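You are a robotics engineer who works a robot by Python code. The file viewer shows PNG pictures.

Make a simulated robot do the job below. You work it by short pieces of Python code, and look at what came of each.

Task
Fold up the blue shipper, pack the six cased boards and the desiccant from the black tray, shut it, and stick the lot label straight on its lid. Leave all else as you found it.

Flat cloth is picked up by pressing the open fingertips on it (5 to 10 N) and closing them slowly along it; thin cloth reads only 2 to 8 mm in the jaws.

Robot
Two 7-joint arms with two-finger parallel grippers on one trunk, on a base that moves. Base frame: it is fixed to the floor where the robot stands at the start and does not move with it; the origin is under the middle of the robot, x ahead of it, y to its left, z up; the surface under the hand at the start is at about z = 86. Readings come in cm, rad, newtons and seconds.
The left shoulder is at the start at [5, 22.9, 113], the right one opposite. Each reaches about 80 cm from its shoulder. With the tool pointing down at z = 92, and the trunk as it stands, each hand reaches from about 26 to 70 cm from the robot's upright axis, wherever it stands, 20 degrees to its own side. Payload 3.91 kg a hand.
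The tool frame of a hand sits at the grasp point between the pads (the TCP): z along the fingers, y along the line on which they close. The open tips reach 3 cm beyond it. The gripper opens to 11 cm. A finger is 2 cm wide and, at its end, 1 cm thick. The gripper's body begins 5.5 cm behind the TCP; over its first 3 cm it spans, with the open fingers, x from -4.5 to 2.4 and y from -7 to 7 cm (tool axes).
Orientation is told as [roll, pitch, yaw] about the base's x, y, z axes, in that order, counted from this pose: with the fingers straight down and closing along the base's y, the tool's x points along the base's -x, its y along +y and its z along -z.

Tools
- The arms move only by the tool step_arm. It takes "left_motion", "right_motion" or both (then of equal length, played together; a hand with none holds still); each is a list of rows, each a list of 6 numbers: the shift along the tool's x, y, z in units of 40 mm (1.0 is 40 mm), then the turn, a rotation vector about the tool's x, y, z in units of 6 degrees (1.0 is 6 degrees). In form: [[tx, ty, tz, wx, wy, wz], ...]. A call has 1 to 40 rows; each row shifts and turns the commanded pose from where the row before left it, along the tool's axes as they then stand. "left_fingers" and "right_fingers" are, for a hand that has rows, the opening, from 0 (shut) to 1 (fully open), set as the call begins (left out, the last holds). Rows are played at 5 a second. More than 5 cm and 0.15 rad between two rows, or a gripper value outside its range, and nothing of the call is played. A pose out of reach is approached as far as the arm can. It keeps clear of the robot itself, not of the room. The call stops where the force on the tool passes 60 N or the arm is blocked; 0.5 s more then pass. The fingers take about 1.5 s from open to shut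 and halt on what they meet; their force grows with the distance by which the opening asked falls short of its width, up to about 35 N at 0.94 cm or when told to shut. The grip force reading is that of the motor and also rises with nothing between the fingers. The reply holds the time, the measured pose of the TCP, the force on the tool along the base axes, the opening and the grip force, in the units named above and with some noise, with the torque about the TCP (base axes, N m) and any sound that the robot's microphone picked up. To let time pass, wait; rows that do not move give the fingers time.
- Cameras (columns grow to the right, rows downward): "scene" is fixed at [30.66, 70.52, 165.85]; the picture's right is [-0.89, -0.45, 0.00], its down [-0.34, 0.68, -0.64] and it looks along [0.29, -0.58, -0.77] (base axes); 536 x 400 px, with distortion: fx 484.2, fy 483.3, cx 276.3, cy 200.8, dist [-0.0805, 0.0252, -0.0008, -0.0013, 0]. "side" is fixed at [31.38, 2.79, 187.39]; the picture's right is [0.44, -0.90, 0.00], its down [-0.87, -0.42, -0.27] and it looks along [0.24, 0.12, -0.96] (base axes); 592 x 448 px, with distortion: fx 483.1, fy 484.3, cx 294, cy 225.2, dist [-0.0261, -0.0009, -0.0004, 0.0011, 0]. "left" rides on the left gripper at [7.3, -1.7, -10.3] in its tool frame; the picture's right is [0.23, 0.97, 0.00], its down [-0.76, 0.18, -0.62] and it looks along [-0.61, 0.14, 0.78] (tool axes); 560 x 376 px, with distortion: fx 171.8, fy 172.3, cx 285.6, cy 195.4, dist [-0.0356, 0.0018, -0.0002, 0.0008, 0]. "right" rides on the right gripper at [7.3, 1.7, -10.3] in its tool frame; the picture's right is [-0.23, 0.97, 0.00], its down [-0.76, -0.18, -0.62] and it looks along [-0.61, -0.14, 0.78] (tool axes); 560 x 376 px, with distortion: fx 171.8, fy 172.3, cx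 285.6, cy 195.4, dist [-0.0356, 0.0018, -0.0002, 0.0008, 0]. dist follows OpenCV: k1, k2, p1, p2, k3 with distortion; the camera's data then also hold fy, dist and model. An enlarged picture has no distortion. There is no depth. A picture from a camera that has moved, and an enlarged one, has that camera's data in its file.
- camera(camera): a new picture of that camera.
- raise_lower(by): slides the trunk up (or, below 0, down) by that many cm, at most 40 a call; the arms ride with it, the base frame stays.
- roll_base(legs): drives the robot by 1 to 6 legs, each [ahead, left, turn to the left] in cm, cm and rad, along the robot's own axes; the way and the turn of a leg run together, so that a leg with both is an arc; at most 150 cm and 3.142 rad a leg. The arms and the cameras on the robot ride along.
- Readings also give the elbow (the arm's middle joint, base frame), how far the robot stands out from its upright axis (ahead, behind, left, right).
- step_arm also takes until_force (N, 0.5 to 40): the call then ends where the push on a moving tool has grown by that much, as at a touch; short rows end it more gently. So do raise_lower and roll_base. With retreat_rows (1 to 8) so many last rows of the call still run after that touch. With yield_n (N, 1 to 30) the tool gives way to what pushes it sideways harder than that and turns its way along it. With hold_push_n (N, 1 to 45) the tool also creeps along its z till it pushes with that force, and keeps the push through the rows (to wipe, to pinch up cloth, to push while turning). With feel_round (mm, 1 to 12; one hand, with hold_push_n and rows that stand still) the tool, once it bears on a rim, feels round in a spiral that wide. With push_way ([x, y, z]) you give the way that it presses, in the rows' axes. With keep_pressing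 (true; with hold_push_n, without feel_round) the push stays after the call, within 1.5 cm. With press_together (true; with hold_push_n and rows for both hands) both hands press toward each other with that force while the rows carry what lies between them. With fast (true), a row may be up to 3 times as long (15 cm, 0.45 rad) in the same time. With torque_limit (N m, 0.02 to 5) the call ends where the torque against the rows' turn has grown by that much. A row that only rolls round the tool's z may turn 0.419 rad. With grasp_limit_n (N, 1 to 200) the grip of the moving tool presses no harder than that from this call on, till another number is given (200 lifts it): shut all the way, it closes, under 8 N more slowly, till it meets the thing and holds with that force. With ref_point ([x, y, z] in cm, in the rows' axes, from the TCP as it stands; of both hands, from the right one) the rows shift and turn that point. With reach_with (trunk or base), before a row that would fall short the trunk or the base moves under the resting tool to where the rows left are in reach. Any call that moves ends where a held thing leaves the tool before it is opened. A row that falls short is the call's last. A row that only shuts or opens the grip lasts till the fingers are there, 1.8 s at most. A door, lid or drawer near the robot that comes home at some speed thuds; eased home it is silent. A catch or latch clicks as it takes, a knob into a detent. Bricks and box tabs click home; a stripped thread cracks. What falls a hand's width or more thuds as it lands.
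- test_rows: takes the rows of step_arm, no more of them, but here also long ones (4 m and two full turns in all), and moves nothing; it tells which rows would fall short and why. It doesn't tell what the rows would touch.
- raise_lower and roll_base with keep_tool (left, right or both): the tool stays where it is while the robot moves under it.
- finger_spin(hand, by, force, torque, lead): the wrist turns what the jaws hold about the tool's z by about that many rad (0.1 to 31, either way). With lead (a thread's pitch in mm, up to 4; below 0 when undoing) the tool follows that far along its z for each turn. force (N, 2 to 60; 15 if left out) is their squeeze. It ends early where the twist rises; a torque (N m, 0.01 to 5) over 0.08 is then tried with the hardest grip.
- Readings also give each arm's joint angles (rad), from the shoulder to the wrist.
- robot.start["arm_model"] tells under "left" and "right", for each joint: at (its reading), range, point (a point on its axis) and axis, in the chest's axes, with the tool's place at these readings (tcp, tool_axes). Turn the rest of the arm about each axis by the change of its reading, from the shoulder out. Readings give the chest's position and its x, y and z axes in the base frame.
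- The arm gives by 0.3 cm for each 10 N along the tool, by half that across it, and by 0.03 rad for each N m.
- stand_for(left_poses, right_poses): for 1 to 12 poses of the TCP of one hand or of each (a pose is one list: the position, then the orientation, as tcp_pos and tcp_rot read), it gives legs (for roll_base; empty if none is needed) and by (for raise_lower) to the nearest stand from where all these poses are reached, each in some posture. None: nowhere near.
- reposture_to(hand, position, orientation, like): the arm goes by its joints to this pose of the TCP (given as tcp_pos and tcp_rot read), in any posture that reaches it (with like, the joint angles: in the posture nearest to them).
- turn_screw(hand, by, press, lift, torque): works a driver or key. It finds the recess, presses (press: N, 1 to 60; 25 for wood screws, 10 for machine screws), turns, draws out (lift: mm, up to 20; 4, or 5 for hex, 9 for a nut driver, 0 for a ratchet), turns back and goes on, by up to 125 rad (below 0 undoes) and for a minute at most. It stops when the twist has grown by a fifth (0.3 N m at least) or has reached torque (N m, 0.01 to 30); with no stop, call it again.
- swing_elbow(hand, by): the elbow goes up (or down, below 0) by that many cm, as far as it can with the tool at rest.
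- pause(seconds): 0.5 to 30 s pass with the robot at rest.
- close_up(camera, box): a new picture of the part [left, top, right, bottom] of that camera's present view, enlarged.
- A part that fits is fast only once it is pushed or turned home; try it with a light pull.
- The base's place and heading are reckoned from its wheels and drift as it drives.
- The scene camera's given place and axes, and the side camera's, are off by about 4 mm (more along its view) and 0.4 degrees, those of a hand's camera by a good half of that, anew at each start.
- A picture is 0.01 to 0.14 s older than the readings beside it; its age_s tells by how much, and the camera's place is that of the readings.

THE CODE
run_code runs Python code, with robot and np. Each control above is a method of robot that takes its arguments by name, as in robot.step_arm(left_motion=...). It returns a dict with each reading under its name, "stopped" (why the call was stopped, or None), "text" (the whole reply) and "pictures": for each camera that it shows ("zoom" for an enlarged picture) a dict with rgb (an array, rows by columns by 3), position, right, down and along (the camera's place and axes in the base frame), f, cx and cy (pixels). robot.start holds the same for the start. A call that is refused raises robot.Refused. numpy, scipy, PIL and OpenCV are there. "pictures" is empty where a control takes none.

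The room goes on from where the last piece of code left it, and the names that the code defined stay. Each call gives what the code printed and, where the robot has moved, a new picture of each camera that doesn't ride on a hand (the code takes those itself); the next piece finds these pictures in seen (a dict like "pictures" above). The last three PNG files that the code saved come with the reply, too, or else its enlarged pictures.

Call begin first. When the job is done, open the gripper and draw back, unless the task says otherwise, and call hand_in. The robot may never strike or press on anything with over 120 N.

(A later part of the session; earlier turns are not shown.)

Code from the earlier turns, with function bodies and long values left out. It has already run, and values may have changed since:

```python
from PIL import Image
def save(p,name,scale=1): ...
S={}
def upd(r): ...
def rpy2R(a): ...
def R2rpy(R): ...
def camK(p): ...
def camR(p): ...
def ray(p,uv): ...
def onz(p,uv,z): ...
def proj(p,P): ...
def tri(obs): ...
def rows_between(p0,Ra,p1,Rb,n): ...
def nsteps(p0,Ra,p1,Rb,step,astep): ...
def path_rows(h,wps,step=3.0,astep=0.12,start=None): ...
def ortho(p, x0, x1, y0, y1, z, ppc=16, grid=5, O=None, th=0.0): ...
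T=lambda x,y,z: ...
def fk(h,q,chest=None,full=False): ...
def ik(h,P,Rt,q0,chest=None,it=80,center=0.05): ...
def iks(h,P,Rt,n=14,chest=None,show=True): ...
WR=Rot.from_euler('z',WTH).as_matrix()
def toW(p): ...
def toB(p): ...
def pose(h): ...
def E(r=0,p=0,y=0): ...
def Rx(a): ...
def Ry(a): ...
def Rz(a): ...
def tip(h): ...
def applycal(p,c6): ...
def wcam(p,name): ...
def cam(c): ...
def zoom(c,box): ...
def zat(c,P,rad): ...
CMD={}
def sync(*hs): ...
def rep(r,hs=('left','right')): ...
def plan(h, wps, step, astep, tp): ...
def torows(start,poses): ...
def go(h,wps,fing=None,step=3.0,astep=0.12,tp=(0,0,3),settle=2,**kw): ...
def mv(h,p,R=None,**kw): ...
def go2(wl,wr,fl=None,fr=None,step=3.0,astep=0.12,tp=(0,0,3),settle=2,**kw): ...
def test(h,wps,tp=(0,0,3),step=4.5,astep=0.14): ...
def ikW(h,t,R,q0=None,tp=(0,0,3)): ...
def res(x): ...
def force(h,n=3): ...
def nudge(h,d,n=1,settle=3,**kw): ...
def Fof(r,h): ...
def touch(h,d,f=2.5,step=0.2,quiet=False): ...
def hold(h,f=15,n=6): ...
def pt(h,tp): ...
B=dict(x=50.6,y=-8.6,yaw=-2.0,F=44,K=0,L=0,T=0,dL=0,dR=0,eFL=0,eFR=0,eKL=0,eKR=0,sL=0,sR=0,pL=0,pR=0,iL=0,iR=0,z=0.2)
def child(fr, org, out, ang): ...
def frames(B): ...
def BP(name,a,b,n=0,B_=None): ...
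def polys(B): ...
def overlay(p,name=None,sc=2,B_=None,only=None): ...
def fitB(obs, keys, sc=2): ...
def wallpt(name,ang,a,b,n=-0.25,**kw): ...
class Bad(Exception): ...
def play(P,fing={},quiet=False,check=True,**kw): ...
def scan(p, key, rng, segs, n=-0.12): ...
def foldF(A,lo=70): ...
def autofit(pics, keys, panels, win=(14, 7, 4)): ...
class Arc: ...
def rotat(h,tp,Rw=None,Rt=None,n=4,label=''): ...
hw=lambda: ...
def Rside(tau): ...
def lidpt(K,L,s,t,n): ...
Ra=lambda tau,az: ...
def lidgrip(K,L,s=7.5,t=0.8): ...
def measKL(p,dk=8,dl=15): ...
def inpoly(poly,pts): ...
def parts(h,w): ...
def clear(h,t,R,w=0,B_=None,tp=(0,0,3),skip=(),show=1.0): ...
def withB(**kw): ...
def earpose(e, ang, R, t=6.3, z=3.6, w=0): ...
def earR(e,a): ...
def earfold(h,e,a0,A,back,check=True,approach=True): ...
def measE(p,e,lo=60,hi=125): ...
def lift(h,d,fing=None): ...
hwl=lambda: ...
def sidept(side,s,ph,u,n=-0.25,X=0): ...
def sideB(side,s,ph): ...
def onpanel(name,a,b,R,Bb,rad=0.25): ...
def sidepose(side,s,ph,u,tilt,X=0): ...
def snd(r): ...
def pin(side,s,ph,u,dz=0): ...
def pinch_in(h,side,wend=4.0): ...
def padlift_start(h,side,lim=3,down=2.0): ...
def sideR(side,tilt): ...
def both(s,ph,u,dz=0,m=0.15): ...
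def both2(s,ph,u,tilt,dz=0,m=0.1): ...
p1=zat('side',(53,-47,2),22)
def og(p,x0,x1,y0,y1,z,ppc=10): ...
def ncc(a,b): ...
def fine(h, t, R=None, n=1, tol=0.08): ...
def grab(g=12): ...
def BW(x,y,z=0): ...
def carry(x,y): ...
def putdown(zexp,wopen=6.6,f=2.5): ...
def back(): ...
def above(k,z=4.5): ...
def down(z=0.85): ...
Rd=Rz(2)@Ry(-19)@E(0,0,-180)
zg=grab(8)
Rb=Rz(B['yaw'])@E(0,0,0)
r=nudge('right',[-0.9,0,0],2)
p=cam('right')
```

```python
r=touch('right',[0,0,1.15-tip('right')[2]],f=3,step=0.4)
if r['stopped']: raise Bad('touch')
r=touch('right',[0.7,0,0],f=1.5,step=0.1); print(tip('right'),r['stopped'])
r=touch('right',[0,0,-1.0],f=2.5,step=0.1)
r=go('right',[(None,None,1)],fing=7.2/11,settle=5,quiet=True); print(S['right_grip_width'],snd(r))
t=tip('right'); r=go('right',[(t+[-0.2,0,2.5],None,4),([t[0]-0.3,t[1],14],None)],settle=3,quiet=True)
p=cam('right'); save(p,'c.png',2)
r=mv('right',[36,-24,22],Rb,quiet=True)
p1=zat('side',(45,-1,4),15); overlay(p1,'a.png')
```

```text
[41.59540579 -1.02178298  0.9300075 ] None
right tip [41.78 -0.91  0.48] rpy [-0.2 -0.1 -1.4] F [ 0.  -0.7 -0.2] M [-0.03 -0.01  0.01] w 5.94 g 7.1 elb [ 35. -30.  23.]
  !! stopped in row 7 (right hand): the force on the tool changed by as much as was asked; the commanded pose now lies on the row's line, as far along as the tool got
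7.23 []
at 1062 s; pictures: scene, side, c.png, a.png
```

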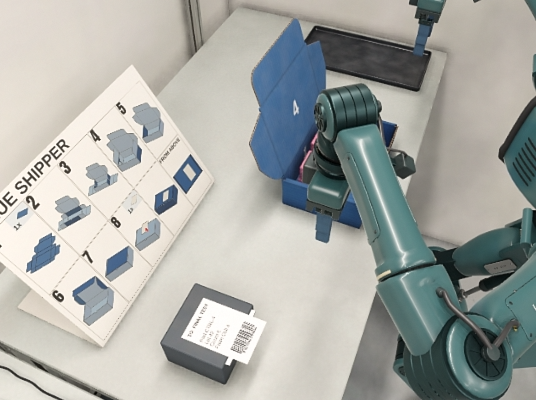

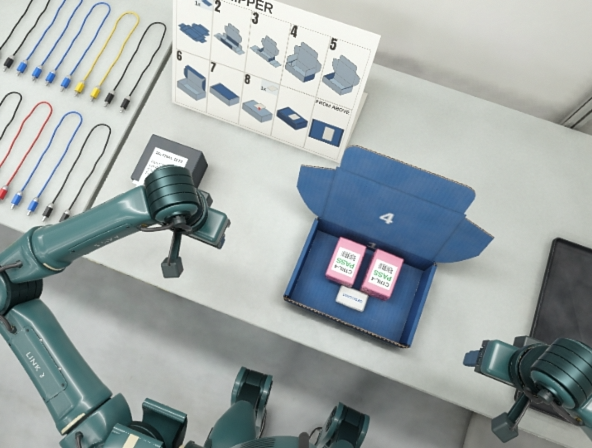

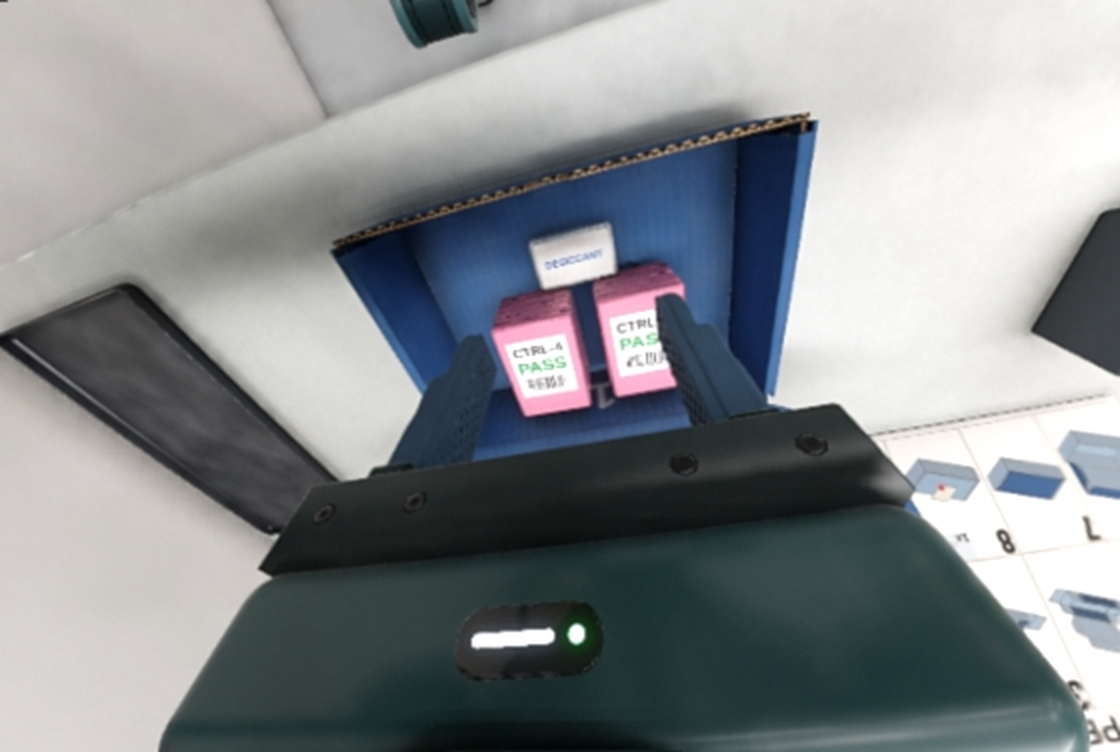

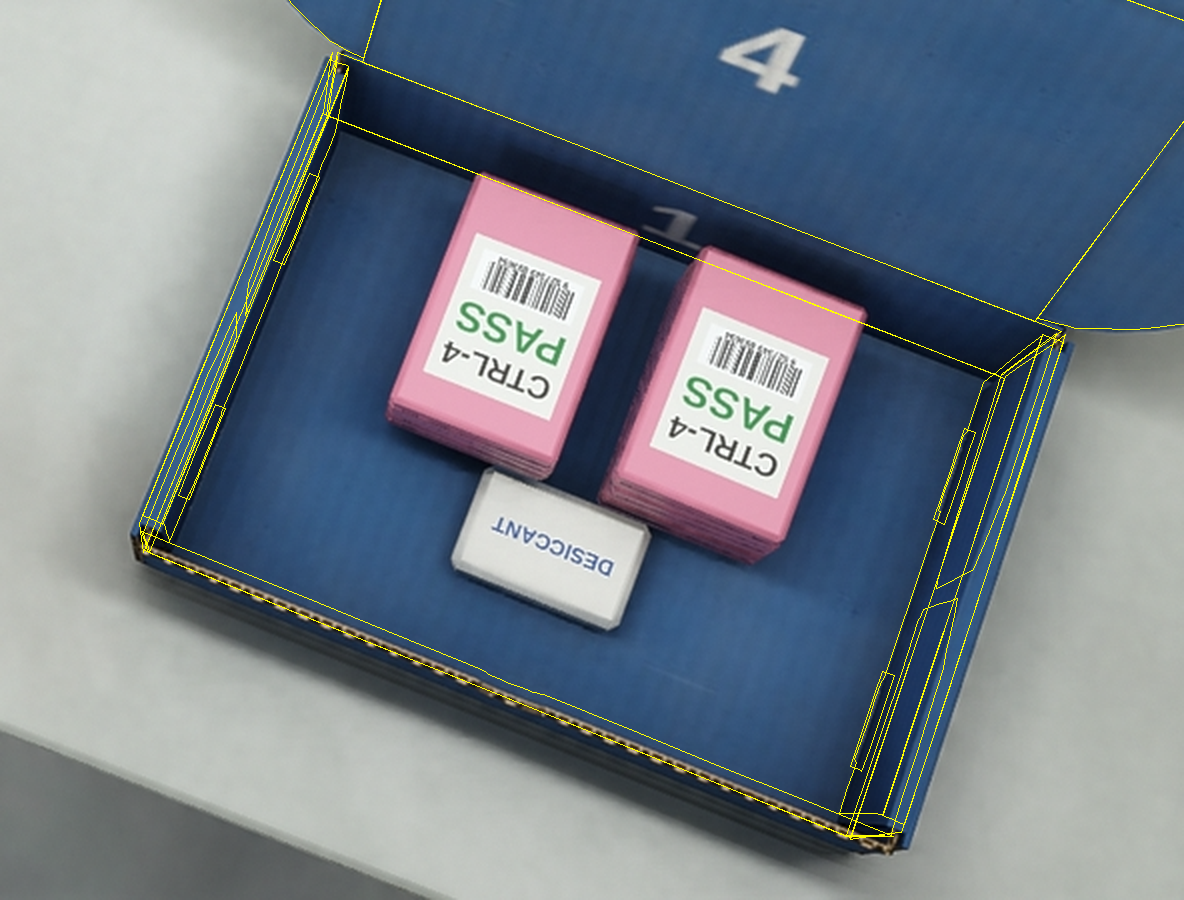

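```python
for k,v in list(globals().items()):
    if isinstance(v,dict) and 'dL' in v and k not in('B',) and not isinstance(v['dL'],(int,float)):
        print(k,{kk:(np.round(v[kk],2).tolist() if np.size(v[kk])<40 else '...') for kk in ('L','T','dL','dR','F')})
```

```text
OUT {'L': [[0.0, -11.65], [16.35, -11.65], [16.35, 11.65], [0.0, 11.65]], 'T': [[0.0, -11.2], [4.7, -11.2], [6.1, -10.6], [6.65, -9.2], [6.65, 9.2], [6.1, 10.6], [4.7, 11.2], [0.0, 11.2]], 'dL': [[0.0, 0.2], [1.2, 0.5], [2.7, 1.7], [4.7, 4.0], [6.4, 7.1], [6.4, 13.5], [0.0, 15.6]], 'dR': [[0.0, 0.2], [1.2, 0.5], [2.7, 1.7], [4.7, 4.0], [6.4, 7.1], [6.4, 13.5], [0.0, 15.6]], 'F': [[0.0, -12.55], [7.3, -12.55], [7.3, -1.05], [6.55, -0.75], [6.25, 0.0], [6.55, 0.75], [7.3, 1.05], [7.3, 12.55], [0.0, 12.55]]}
SAMP {'L': '...', 'T': '...', 'dL': '...', 'dR': '...', 'F': '...'}
at 1062 s; pictures: none, as the robot has not moved
```

```python
r=mv('left',[34,34,22],quiet=True)
p=zoom('side',[172,55,272,130]); save(p,'a.png',2)
p=zoom('side',[260,85,360,160]); save(p,'b.png',2)
```

```text
at 1064 s; pictures: scene, side, a.png, b.png
```

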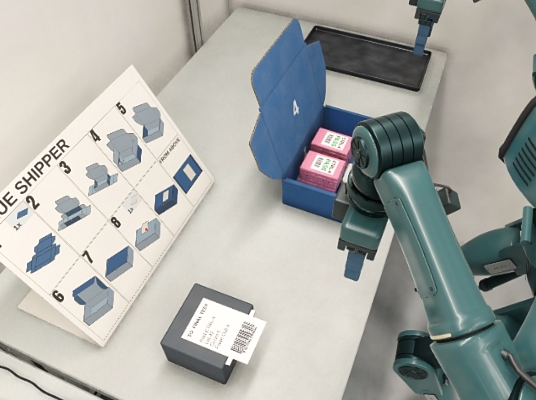

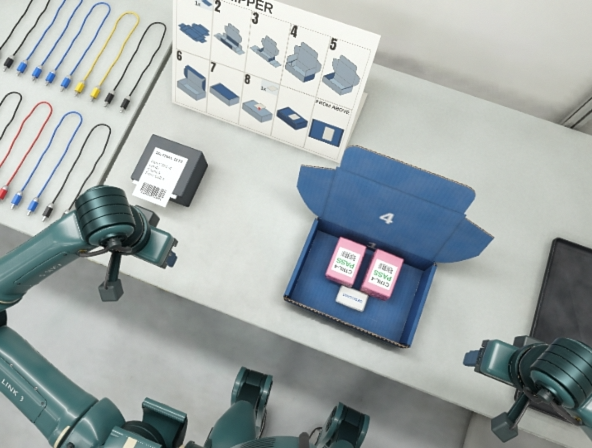

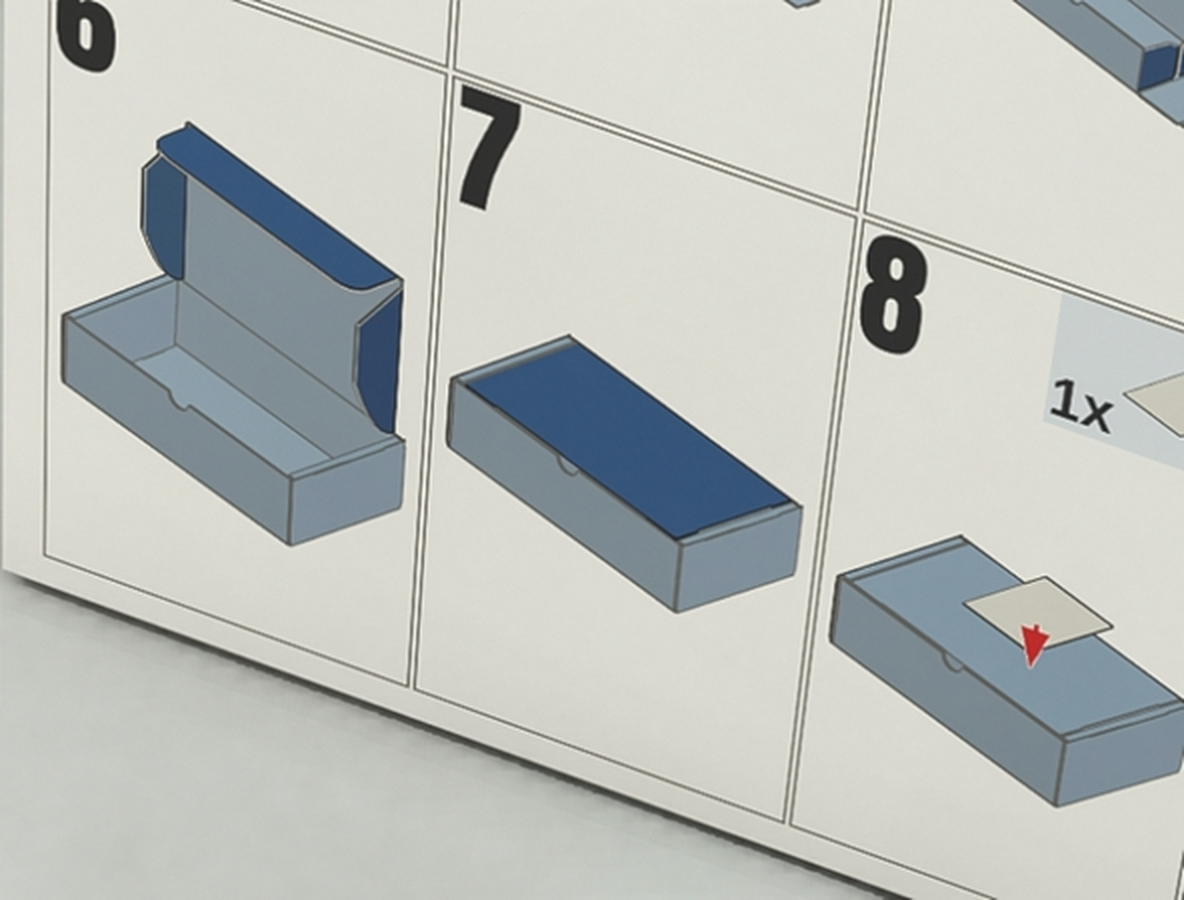

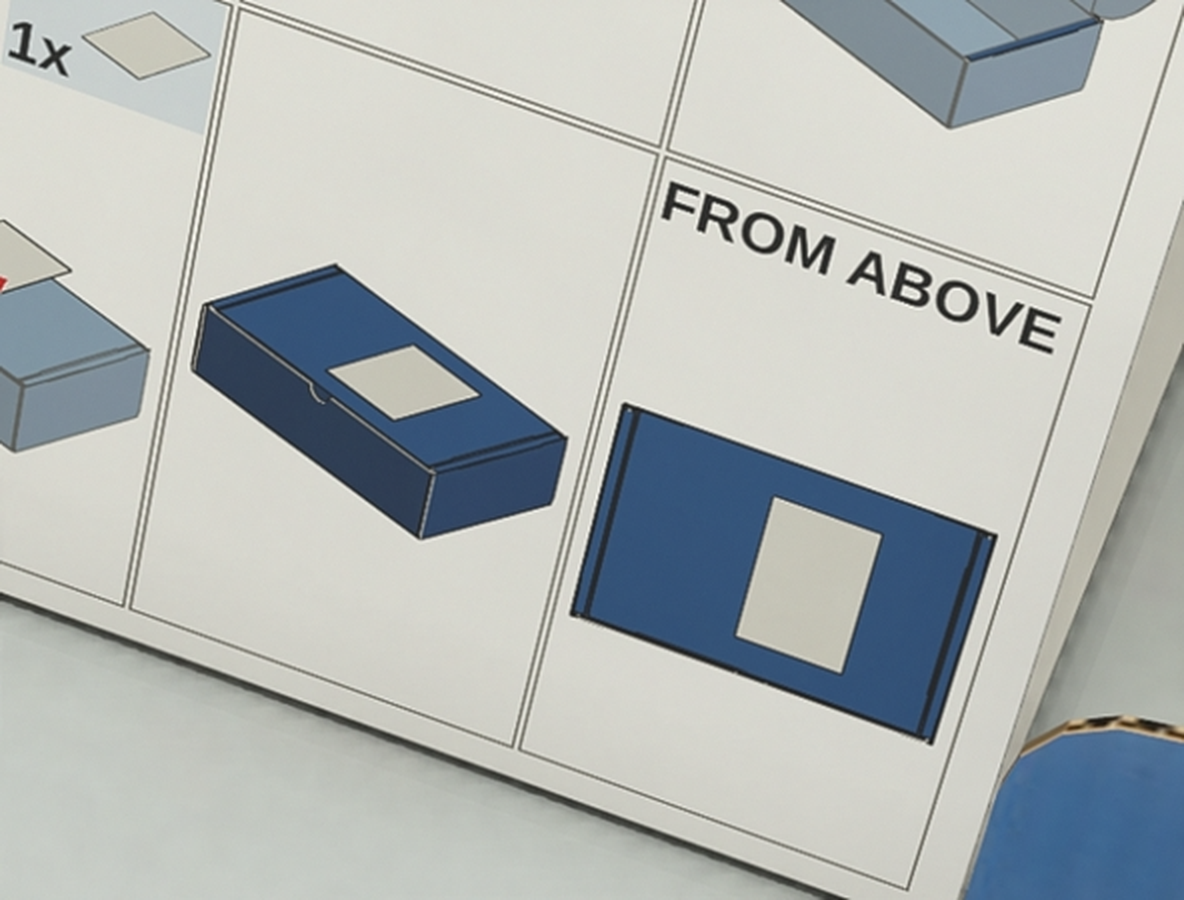

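```python
p1=zat('side',(50,-1,10),24); p2=zat('scene',(50,-1,12),24)
autofit([p1,p2],['x','y','yaw','L','T','dL','dR'],['L','T','dL','dR'])
print([ (j['range']) for j in robot.start['arm_model']['right']['joints']] if 'joints' in robot.start['arm_model']['right'] else robot.start['arm_model']['right'].keys())
q=None
for L,t in [(-17,9),(-17,-1.6),(0,-1.6),(11,-1.6),(25,-1.6)]:
    tp_,R=lidgrip(B['K'],L,13,t); q=ikW('right',tp_,R,q); print(np.degrees(R2rpy(R)).round(0),clear('right',tp_,R,3 if t>0 else 0.3,withB(L=L),skip=('dR','L')))
q=None
for T in (-10,20,60,100):
    b=withB(L=11,T=T); R=Rx(-15)@E(0,0,0); t=onpanel('T',5.3,-4,R,b); q=ikW('left',t,R,q); print(clear('left',t,R,0,b,skip=('T',)))
```

```text
{'x': 45.13, 'y': -0.98, 'yaw': -1.37, 'L': -17.32, 'T': 0.85, 'dL': -0.12, 'dR': 0.07} n 221 med px 0.45
dict_keys(['at', 'range', 'point', 'axis', 'slides', 'tcp', 'tool_axes'])
right [ 57.2 -21.9  19.9] q [ 1.27  0.83 -1.23  0.92 -0.23  1.47 -1.29] err 0.00 margin 0.53 elbow [ 27. -44.  21.]
[-90.  72. 179.] []
right [ 57.5 -11.3  19.9] q [ 1.2   0.73 -1.14  1.14 -0.34  1.2  -1.21] err 0.00 margin 0.81 elbow [ 28. -42.  19.]
[-90.  72. 179.] [(0.0, 'car+', 'dR'), (0.0, 'car-', 'dR'), (0.4, 'body', 'dR'), (0.4, 'bump', 'dR')]
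right [ 53.7 -11.2  20.6] q [ 1.07  0.82 -0.99  1.37 -0.43  1.11 -1.42] err 0.00 margin 0.89 elbow [ 25. -44.  18.]
[-90.  89. 179.] [(0.0, 'car+', 'dR'), (0.0, 'car-', 'dR'), (0.4, 'body', 'dR'), (0.4, 'bump', 'dR')]
right [ 51.2 -11.2  20.4] q [ 0.95  0.85 -0.85  1.5  -0.51  1.08 -1.54] err 0.00 margin 0.92 elbow [ 23. -45.  16.]
[90. 80. -1.] [(0.0, 'car+', 'dR'), (0.0, 'car-', 'dR'), (0.4, 'body', 'dR'), (0.4, 'bump', 'dR')]
right [ 48.2 -11.1  19.5] q [ 0.76  0.85 -0.65  1.64 -0.63  1.08 -1.7 ] err 0.00 margin 0.88 elbow [ 21. -45.  13.]
[90. 66. -1.] [(0.0, 'car+', 'dR'), (0.0, 'car-', 'dR'), (0.4, 'body', 'dR'), (0.4, 'bump', 'dR')]
left [51.9 -5.1 29. ] q [ 2.02  0.01 -1.57  0.85 -1.05  1.66 -2.22] err 0.00 margin 0.35 elbow [33. 22. 41.]
[]
left [49.  -5.1 28.9] q [ 2.05  0.09 -1.57  1.06 -1.03  1.61 -2.11] err 0.00 margin 0.40 elbow [32. 24. 42.]
[]
left [45.9 -5.  26.2] q [ 2.02  0.18 -1.56  1.29 -1.06  1.53 -1.98] err 0.00 margin 0.48 elbow [32. 27. 41.]
[]
left [45.5 -5.  22.6] q [ 1.95  0.21 -1.57  1.39 -1.12  1.47 -1.94] err 0.00 margin 0.54 elbow [33. 28. 39.]
[]
at 1064 s; pictures: 1234_zoom.png, 1235_zoom.png
```

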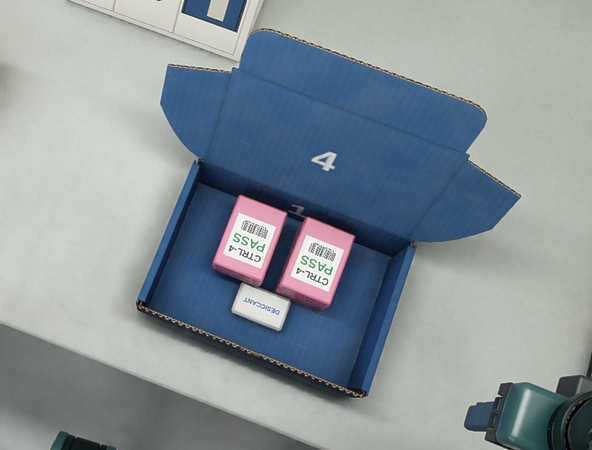

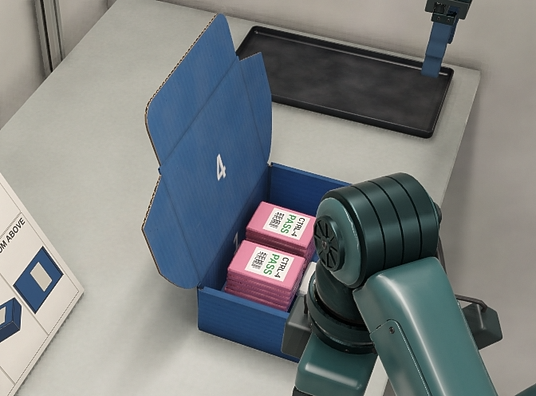

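```python
def so(r): return r['text'].split('stands out:')[1].split('\n')[0]
tp_,R=lidgrip(B['K'],B['L'],13.8,7.3)
r=go('right',[([42,-24,23],E(0,0,-45)),([47,-24,23],Rx(30)@E(0,0,-90)),([53,-23,22],Rx(65)@E(0,0,-90)),(tp_,R)],fing=0.25,grasp_limit_n=200,settle=3); print(so(r))
fine('right',tp_)
p=cam('right'); overlay(p,'a.png')
p1=zat('side',(55,-14,18),14); overlay(p1,'b.png')
```

```text
right tip [ 57.67 -20.54  20.65] rpy [-90.1  71.6 178.5] F [0.4 0.3 0. ] M [0.02 0.02 0.03] w 2.77 g 0.1 elb [ 27. -44.  22.]
 [63.6, 29.5, 58.6, 50.7]
at 1070 s; pictures: scene, side, a.png, b.png
```

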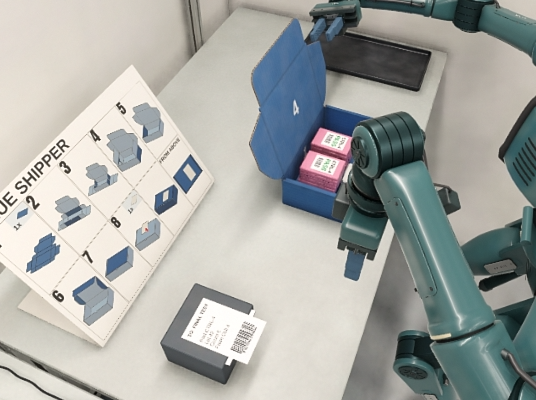

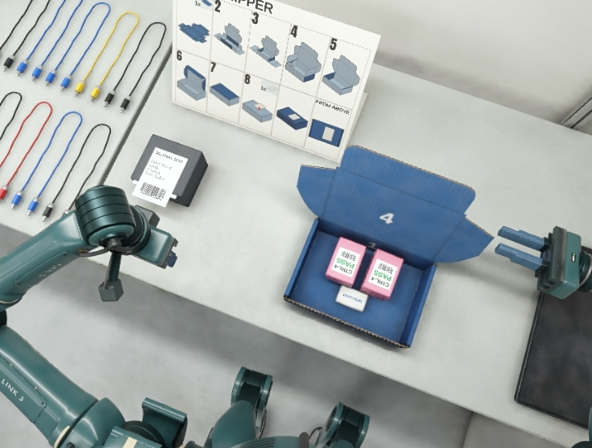

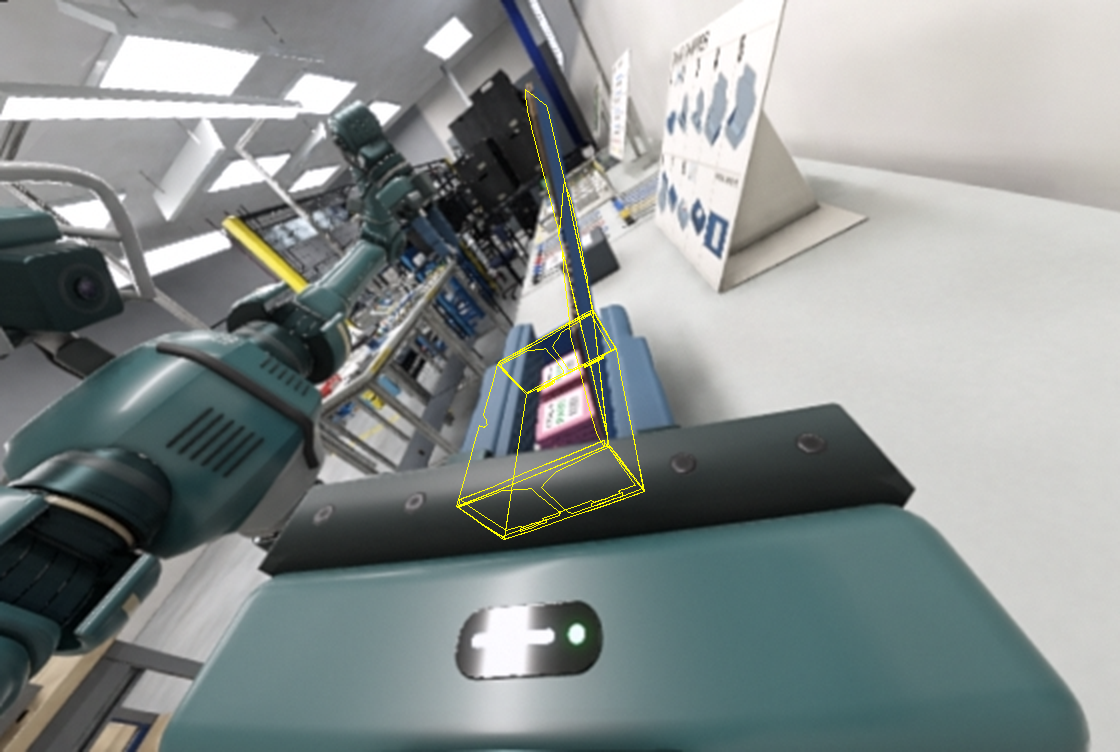

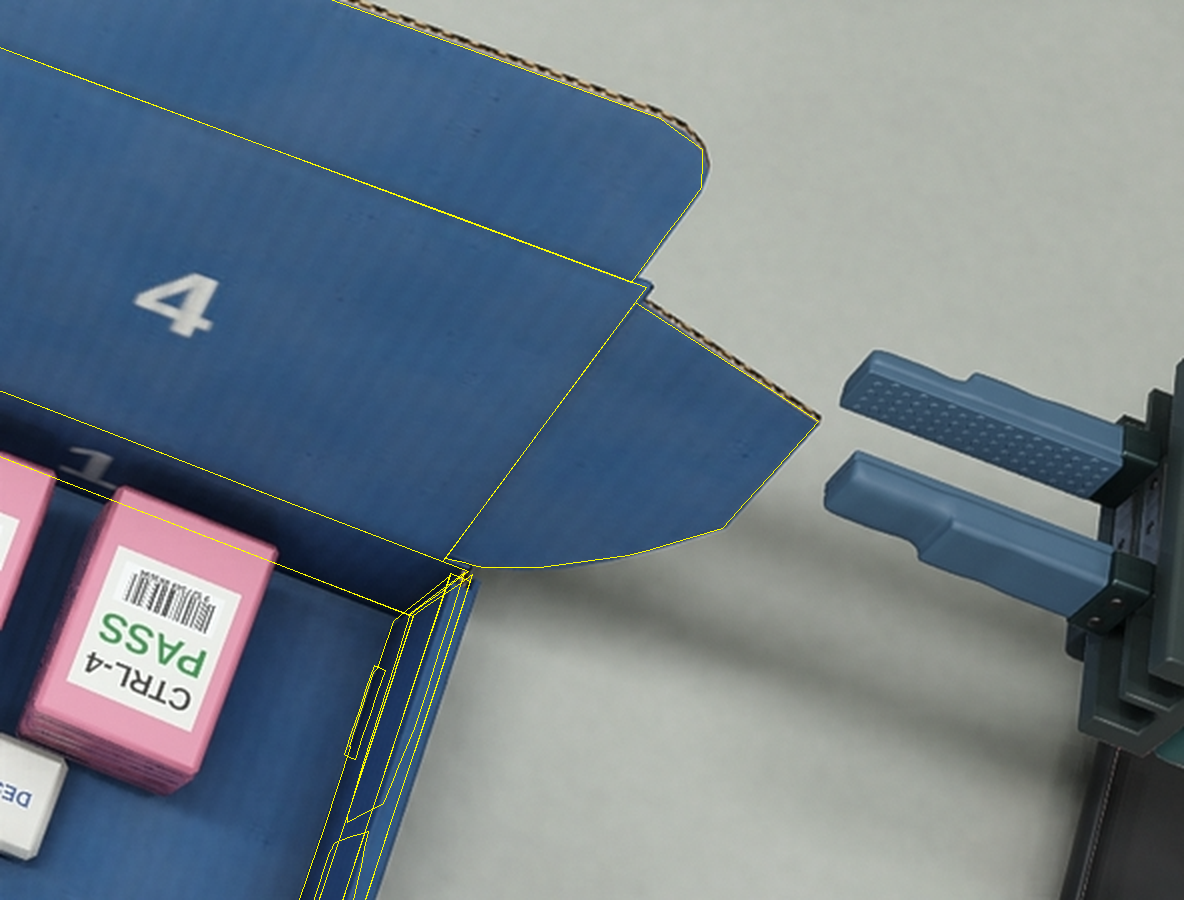

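```python
L0=B['L']
r=touch('right',lidgrip(B['K'],L0,13.8,-1.2)[0]-tip('right'),f=2.5,step=0.6); rep(r,['right'])
r=go('right',[(None,None,1)],fing=0,settle=7,quiet=True); print(S['right_grip_width'],Fof(r,'right').round(1))
off=CMD['right'][0]+3*CMD['right'][1][:,2]-lidgrip(B['K'],L0,13.8,-1.2)[0]; print(off)
def lidto(Ls):
    for L in Ls:
        t,R=lidgrip(B['K'],L,13.8,-1.2)
        r=go('right',[(t+off,R)],step=0.5,astep=0.04,settle=3,quiet=True); print(L,Fof(r,'right').round(1),(WR.T@np.array(r['right_moment'])).round(2),S['right_grip_width'],snd(r))
        B['L']=L
lidto([-10,-3,4,11])
p1=zat('side',(48,-1,10),22); overlay(p1,'a.png'); p2=zat('scene',(48,-1,14),22); overlay(p2,'b.png')
```

```text
right tip [ 57.84 -11.72  20.71] rpy [-89.7  71.5 178.5] F [ 0.5 -1.  -0.1] M [0.   0.02 0.04] w 2.77 g 0.1 elb [ 29. -42.  22.]
0.25 [ 0.2 -0.2 -0. ]
[-0.06623325  0.11501875  0.04304045]
-10 [ 0.1 -0.5 -1.6] [ 0.11 -0.01 -0.03] 0.25 []
-3 [ 0.4 -0.2 -1.6] [-0.04  0.04 -0.03] 0.25 []
4 [-0.1  0.4 -1.8] [-0.07  0.16 -0.02] 0.25 []
11 [-0.1  1.  -1.8] [-0.27  0.12 -0.1 ] 0.25 []
at 1083 s; pictures: scene, side, a.png, b.png
```

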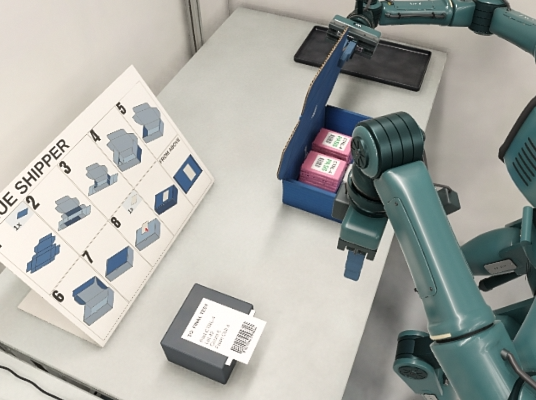

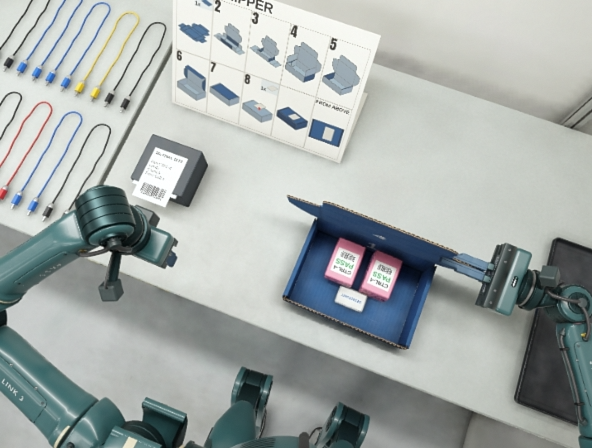

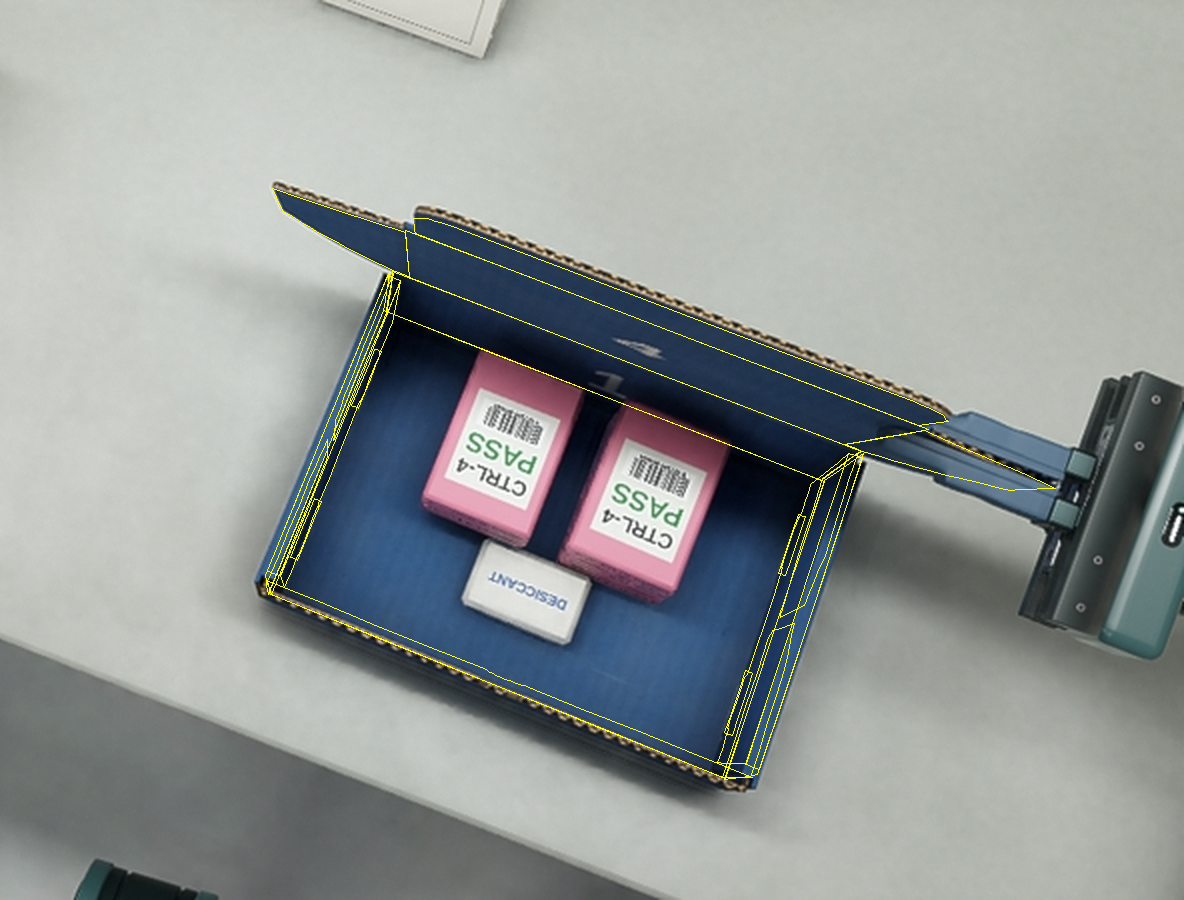

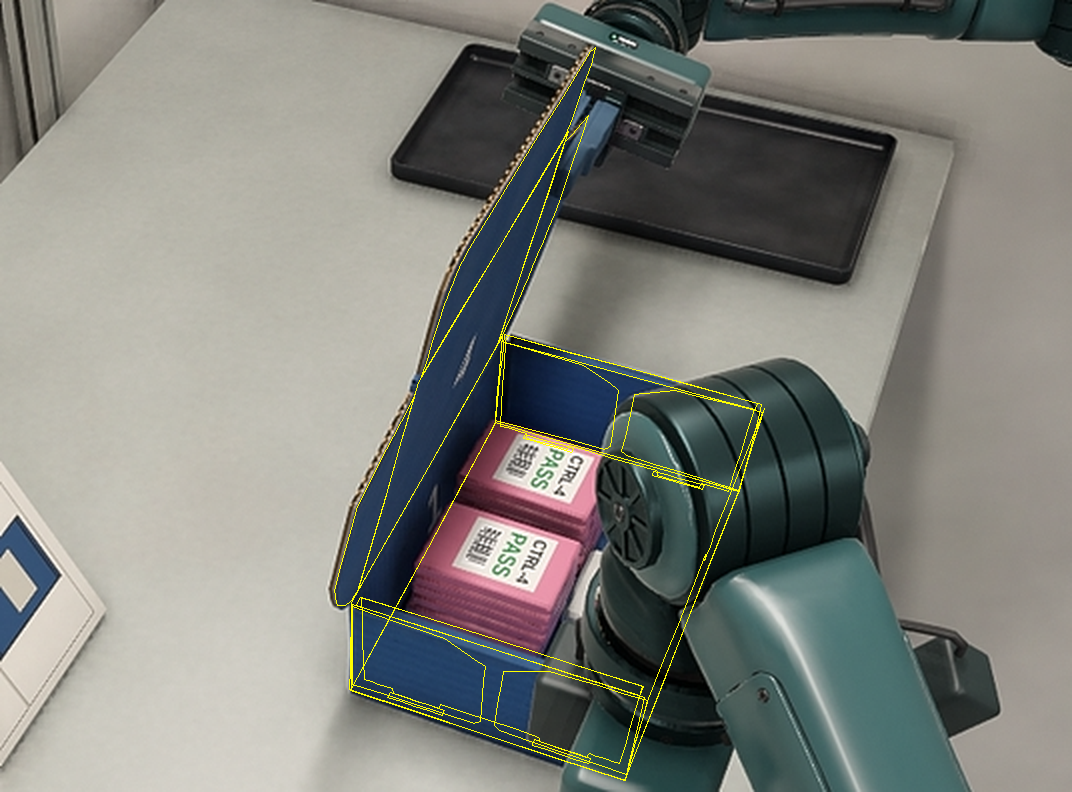

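```python
off=off+[0,0,-0.2]; lidto([11])
Rl=Rx(-15)@E(0,0,0)
def tk(T,u=5.2,R=None,y=-4): 
    R=Rl if R is None else R
    return onpanel('T',u,y,R,withB(T=T)),R
r=go('left',[([42,26,33],Rl),([52,14,32],Rl),([53,5,30.5],Rl),tk(-14)],fing=0,grasp_limit_n=200,settle=3)
for T in (0,10,20,30,45,60):
    r=go('left',[tk(T)],step=0.4,settle=3,quiet=True)
    print(T,tip('left').round(1),Fof(r,'left').round(1),Fof(r,'right').round(1),(WR.T@np.array(r['right_moment'])).round(2),S['right_grip_width'],snd(r))
    if np.linalg.norm(Fof(r,'left'))>12: break
B['T']=T
p1=zat('side',(48,-1,10),22); overlay(p1,'a.png'); p2=zat('scene',(48,-1,16),22); overlay(p2,'b.png'); overlay(cam('right'),'c.png')
```

```text
11 [0.5 0.6 0.1] [-0.39  0.11 -0.1 ] 0.25 []
left tip [52.49 -5.41 28.87] rpy [-14.6  -0.1  -0.1] F [ 0.1 -0.5 -0.2] M [ 0.01 -0.01  0.  ] w 0.0 g 26.8 elb [33. 21. 40.]
0 [51.  -5.3 29.1] [-0.1 -0.3 -0.1] [0.1 0.6 1.9] [-0.26  0.1  -0.07] 0.25 []
10 [50.1 -5.  29. ] [2.4 0.1 0.7] [-3.  -0.2  1.4] [-0.29 -0.03  0.05] 0.25 []
20 [49.2 -5.4 28.8] [4.  0.6 1.2] [-4.1 -0.1  0.8] [-0.2  -0.12  0.2 ] 0.25 []
30 [48.4 -5.2 28.4] [ 4.8 -0.5  2. ] [-5.   0.2 -0. ] [-0.18 -0.26  0.23] 0.25 []
45 [47.  -5.1 27.7] [ 5.2 -0.   2.4] [-5.9  0.3 -0.3] [-0.16 -0.31  0.28] 0.25 []
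60 [46.2 -5.1 26.3] [ 5.  -2.2  2.6] [-5.4  1.2 -0.2] [-0.13 -0.34  0.26] 0.25 []
at 1097 s; pictures: scene, side, a.png, b.png, c.png
```

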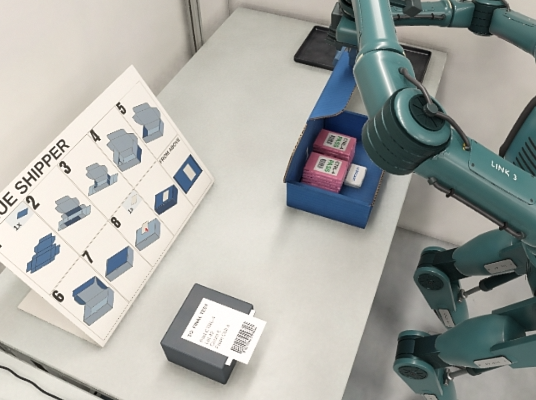

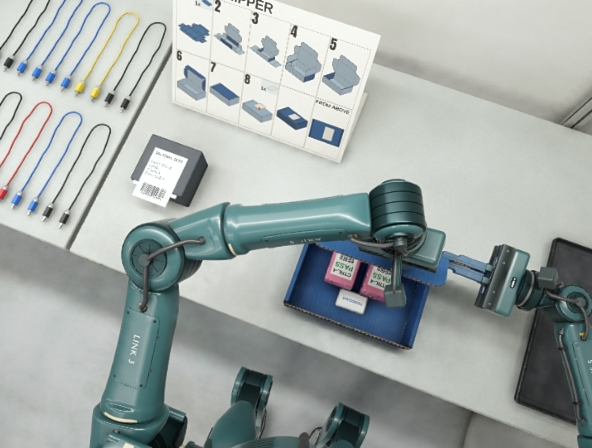

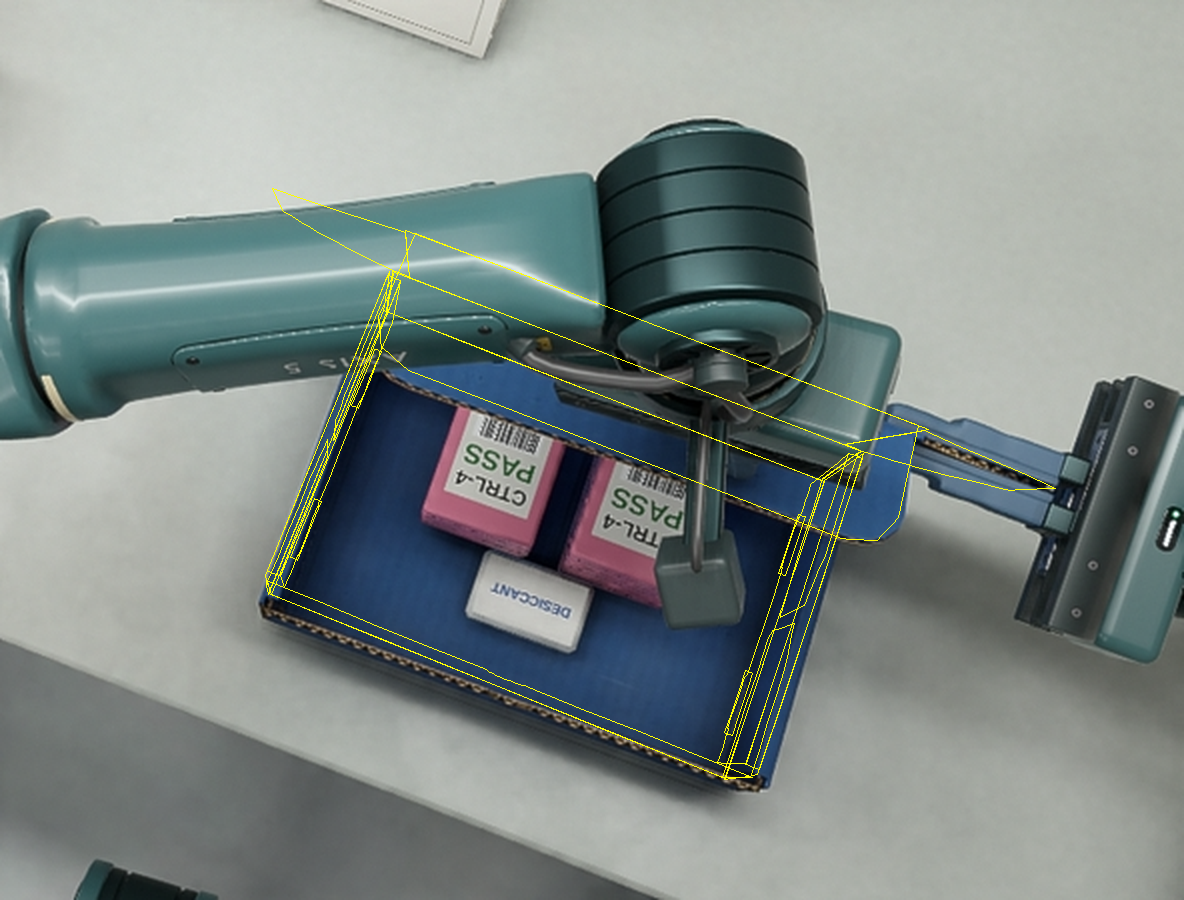

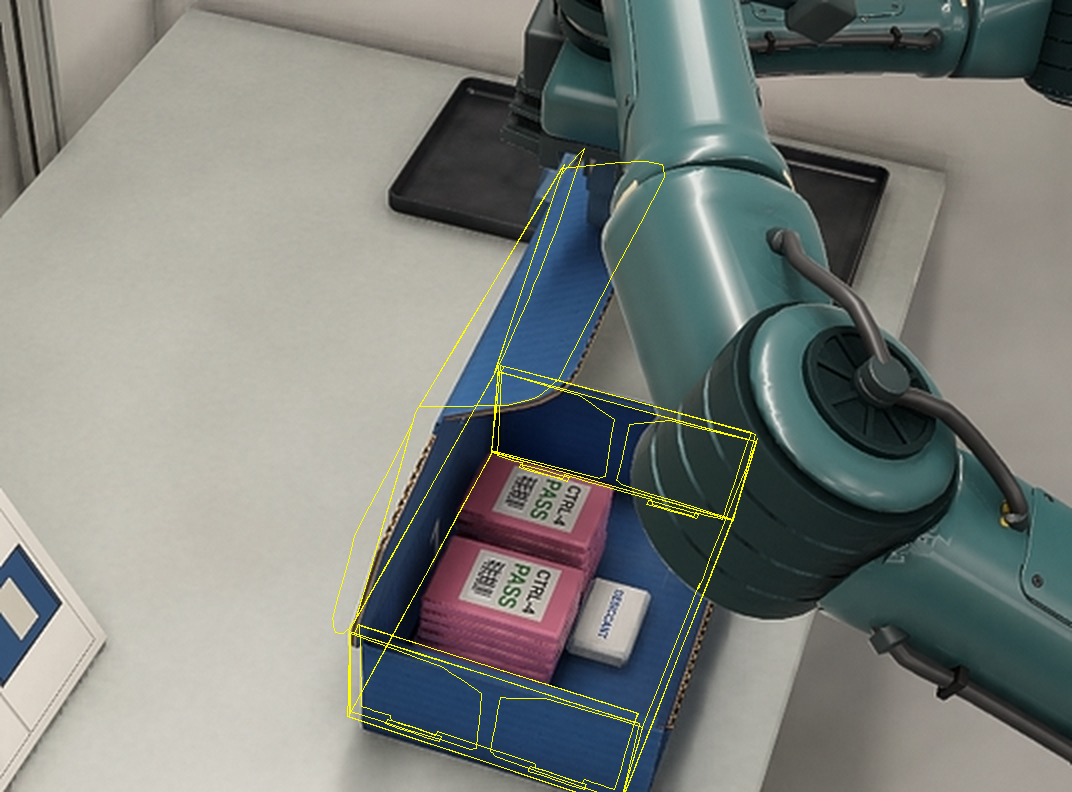

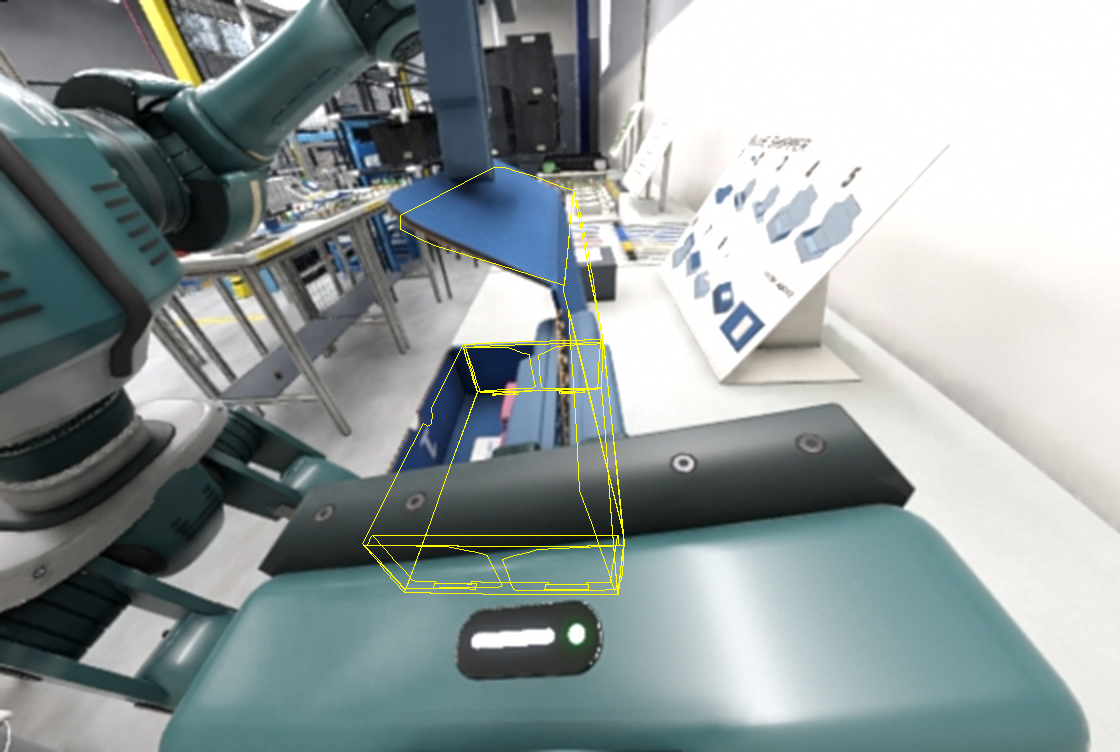

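```python
for T in (72,84,94,103):
    r=go('left',[tk(T,u=5.3)],step=0.4,settle=3,quiet=True)
    print(T,tip('left').round(1),Fof(r,'left').round(1),Fof(r,'right').round(1),(WR.T@np.array(r['right_moment'])).round(2),S['right_grip_width'],snd(r))
    if np.linalg.norm(Fof(r,'left'))>12: break
B['T']=T; overlay(cam('right'),'a.png')
r=go('left',[tk(T,u=5.3) for T in (90,75,60,48)],step=0.5,settle=2,quiet=True)
t=tip('left'); r=go('left',[(t+[0,3,3],None),([42,24,30],Rl)],quiet=True)
B['T']=68
p1=zat('side',(48,-1,10),22); p2=zat('scene',(48,-1,16),22); p3=cam('right')
autofit([p1,p2,p3],['x','y','yaw','L','T'],['L','T','dL','F'])
overlay(p1,'b.png'); overlay(p3,'c.png')
```

```text
72 [45.7 -5.2 25.1] [ 5.  -1.1  3.3] [-4.6  1.  -0.1] [-0.14 -0.31  0.29] 0.25 []
84 [45.5 -5.1 24. ] [ 3.5 -1.6  3.7] [-4.4  0.5 -0.6] [-0.11 -0.29  0.3 ] 0.25 []
94 [45.5 -5.2 23.3] [ 2.1 -1.   6.1] [-2.8  1.  -0.6] [-0.08 -0.19  0.27] 0.25 []
103 [45.7 -5.1 22.7] [ 2.4 -1.   6.3] [-3.   1.  -0.7] [-0.1  -0.24  0.25] 0.25 []
{'x': 44.51, 'y': -1.16, 'yaw': 0.02, 'L': 9.91, 'T': 62.39} n 337 med px 0.64
at 1108 s; pictures: scene, side, a.png, b.png, c.png
```

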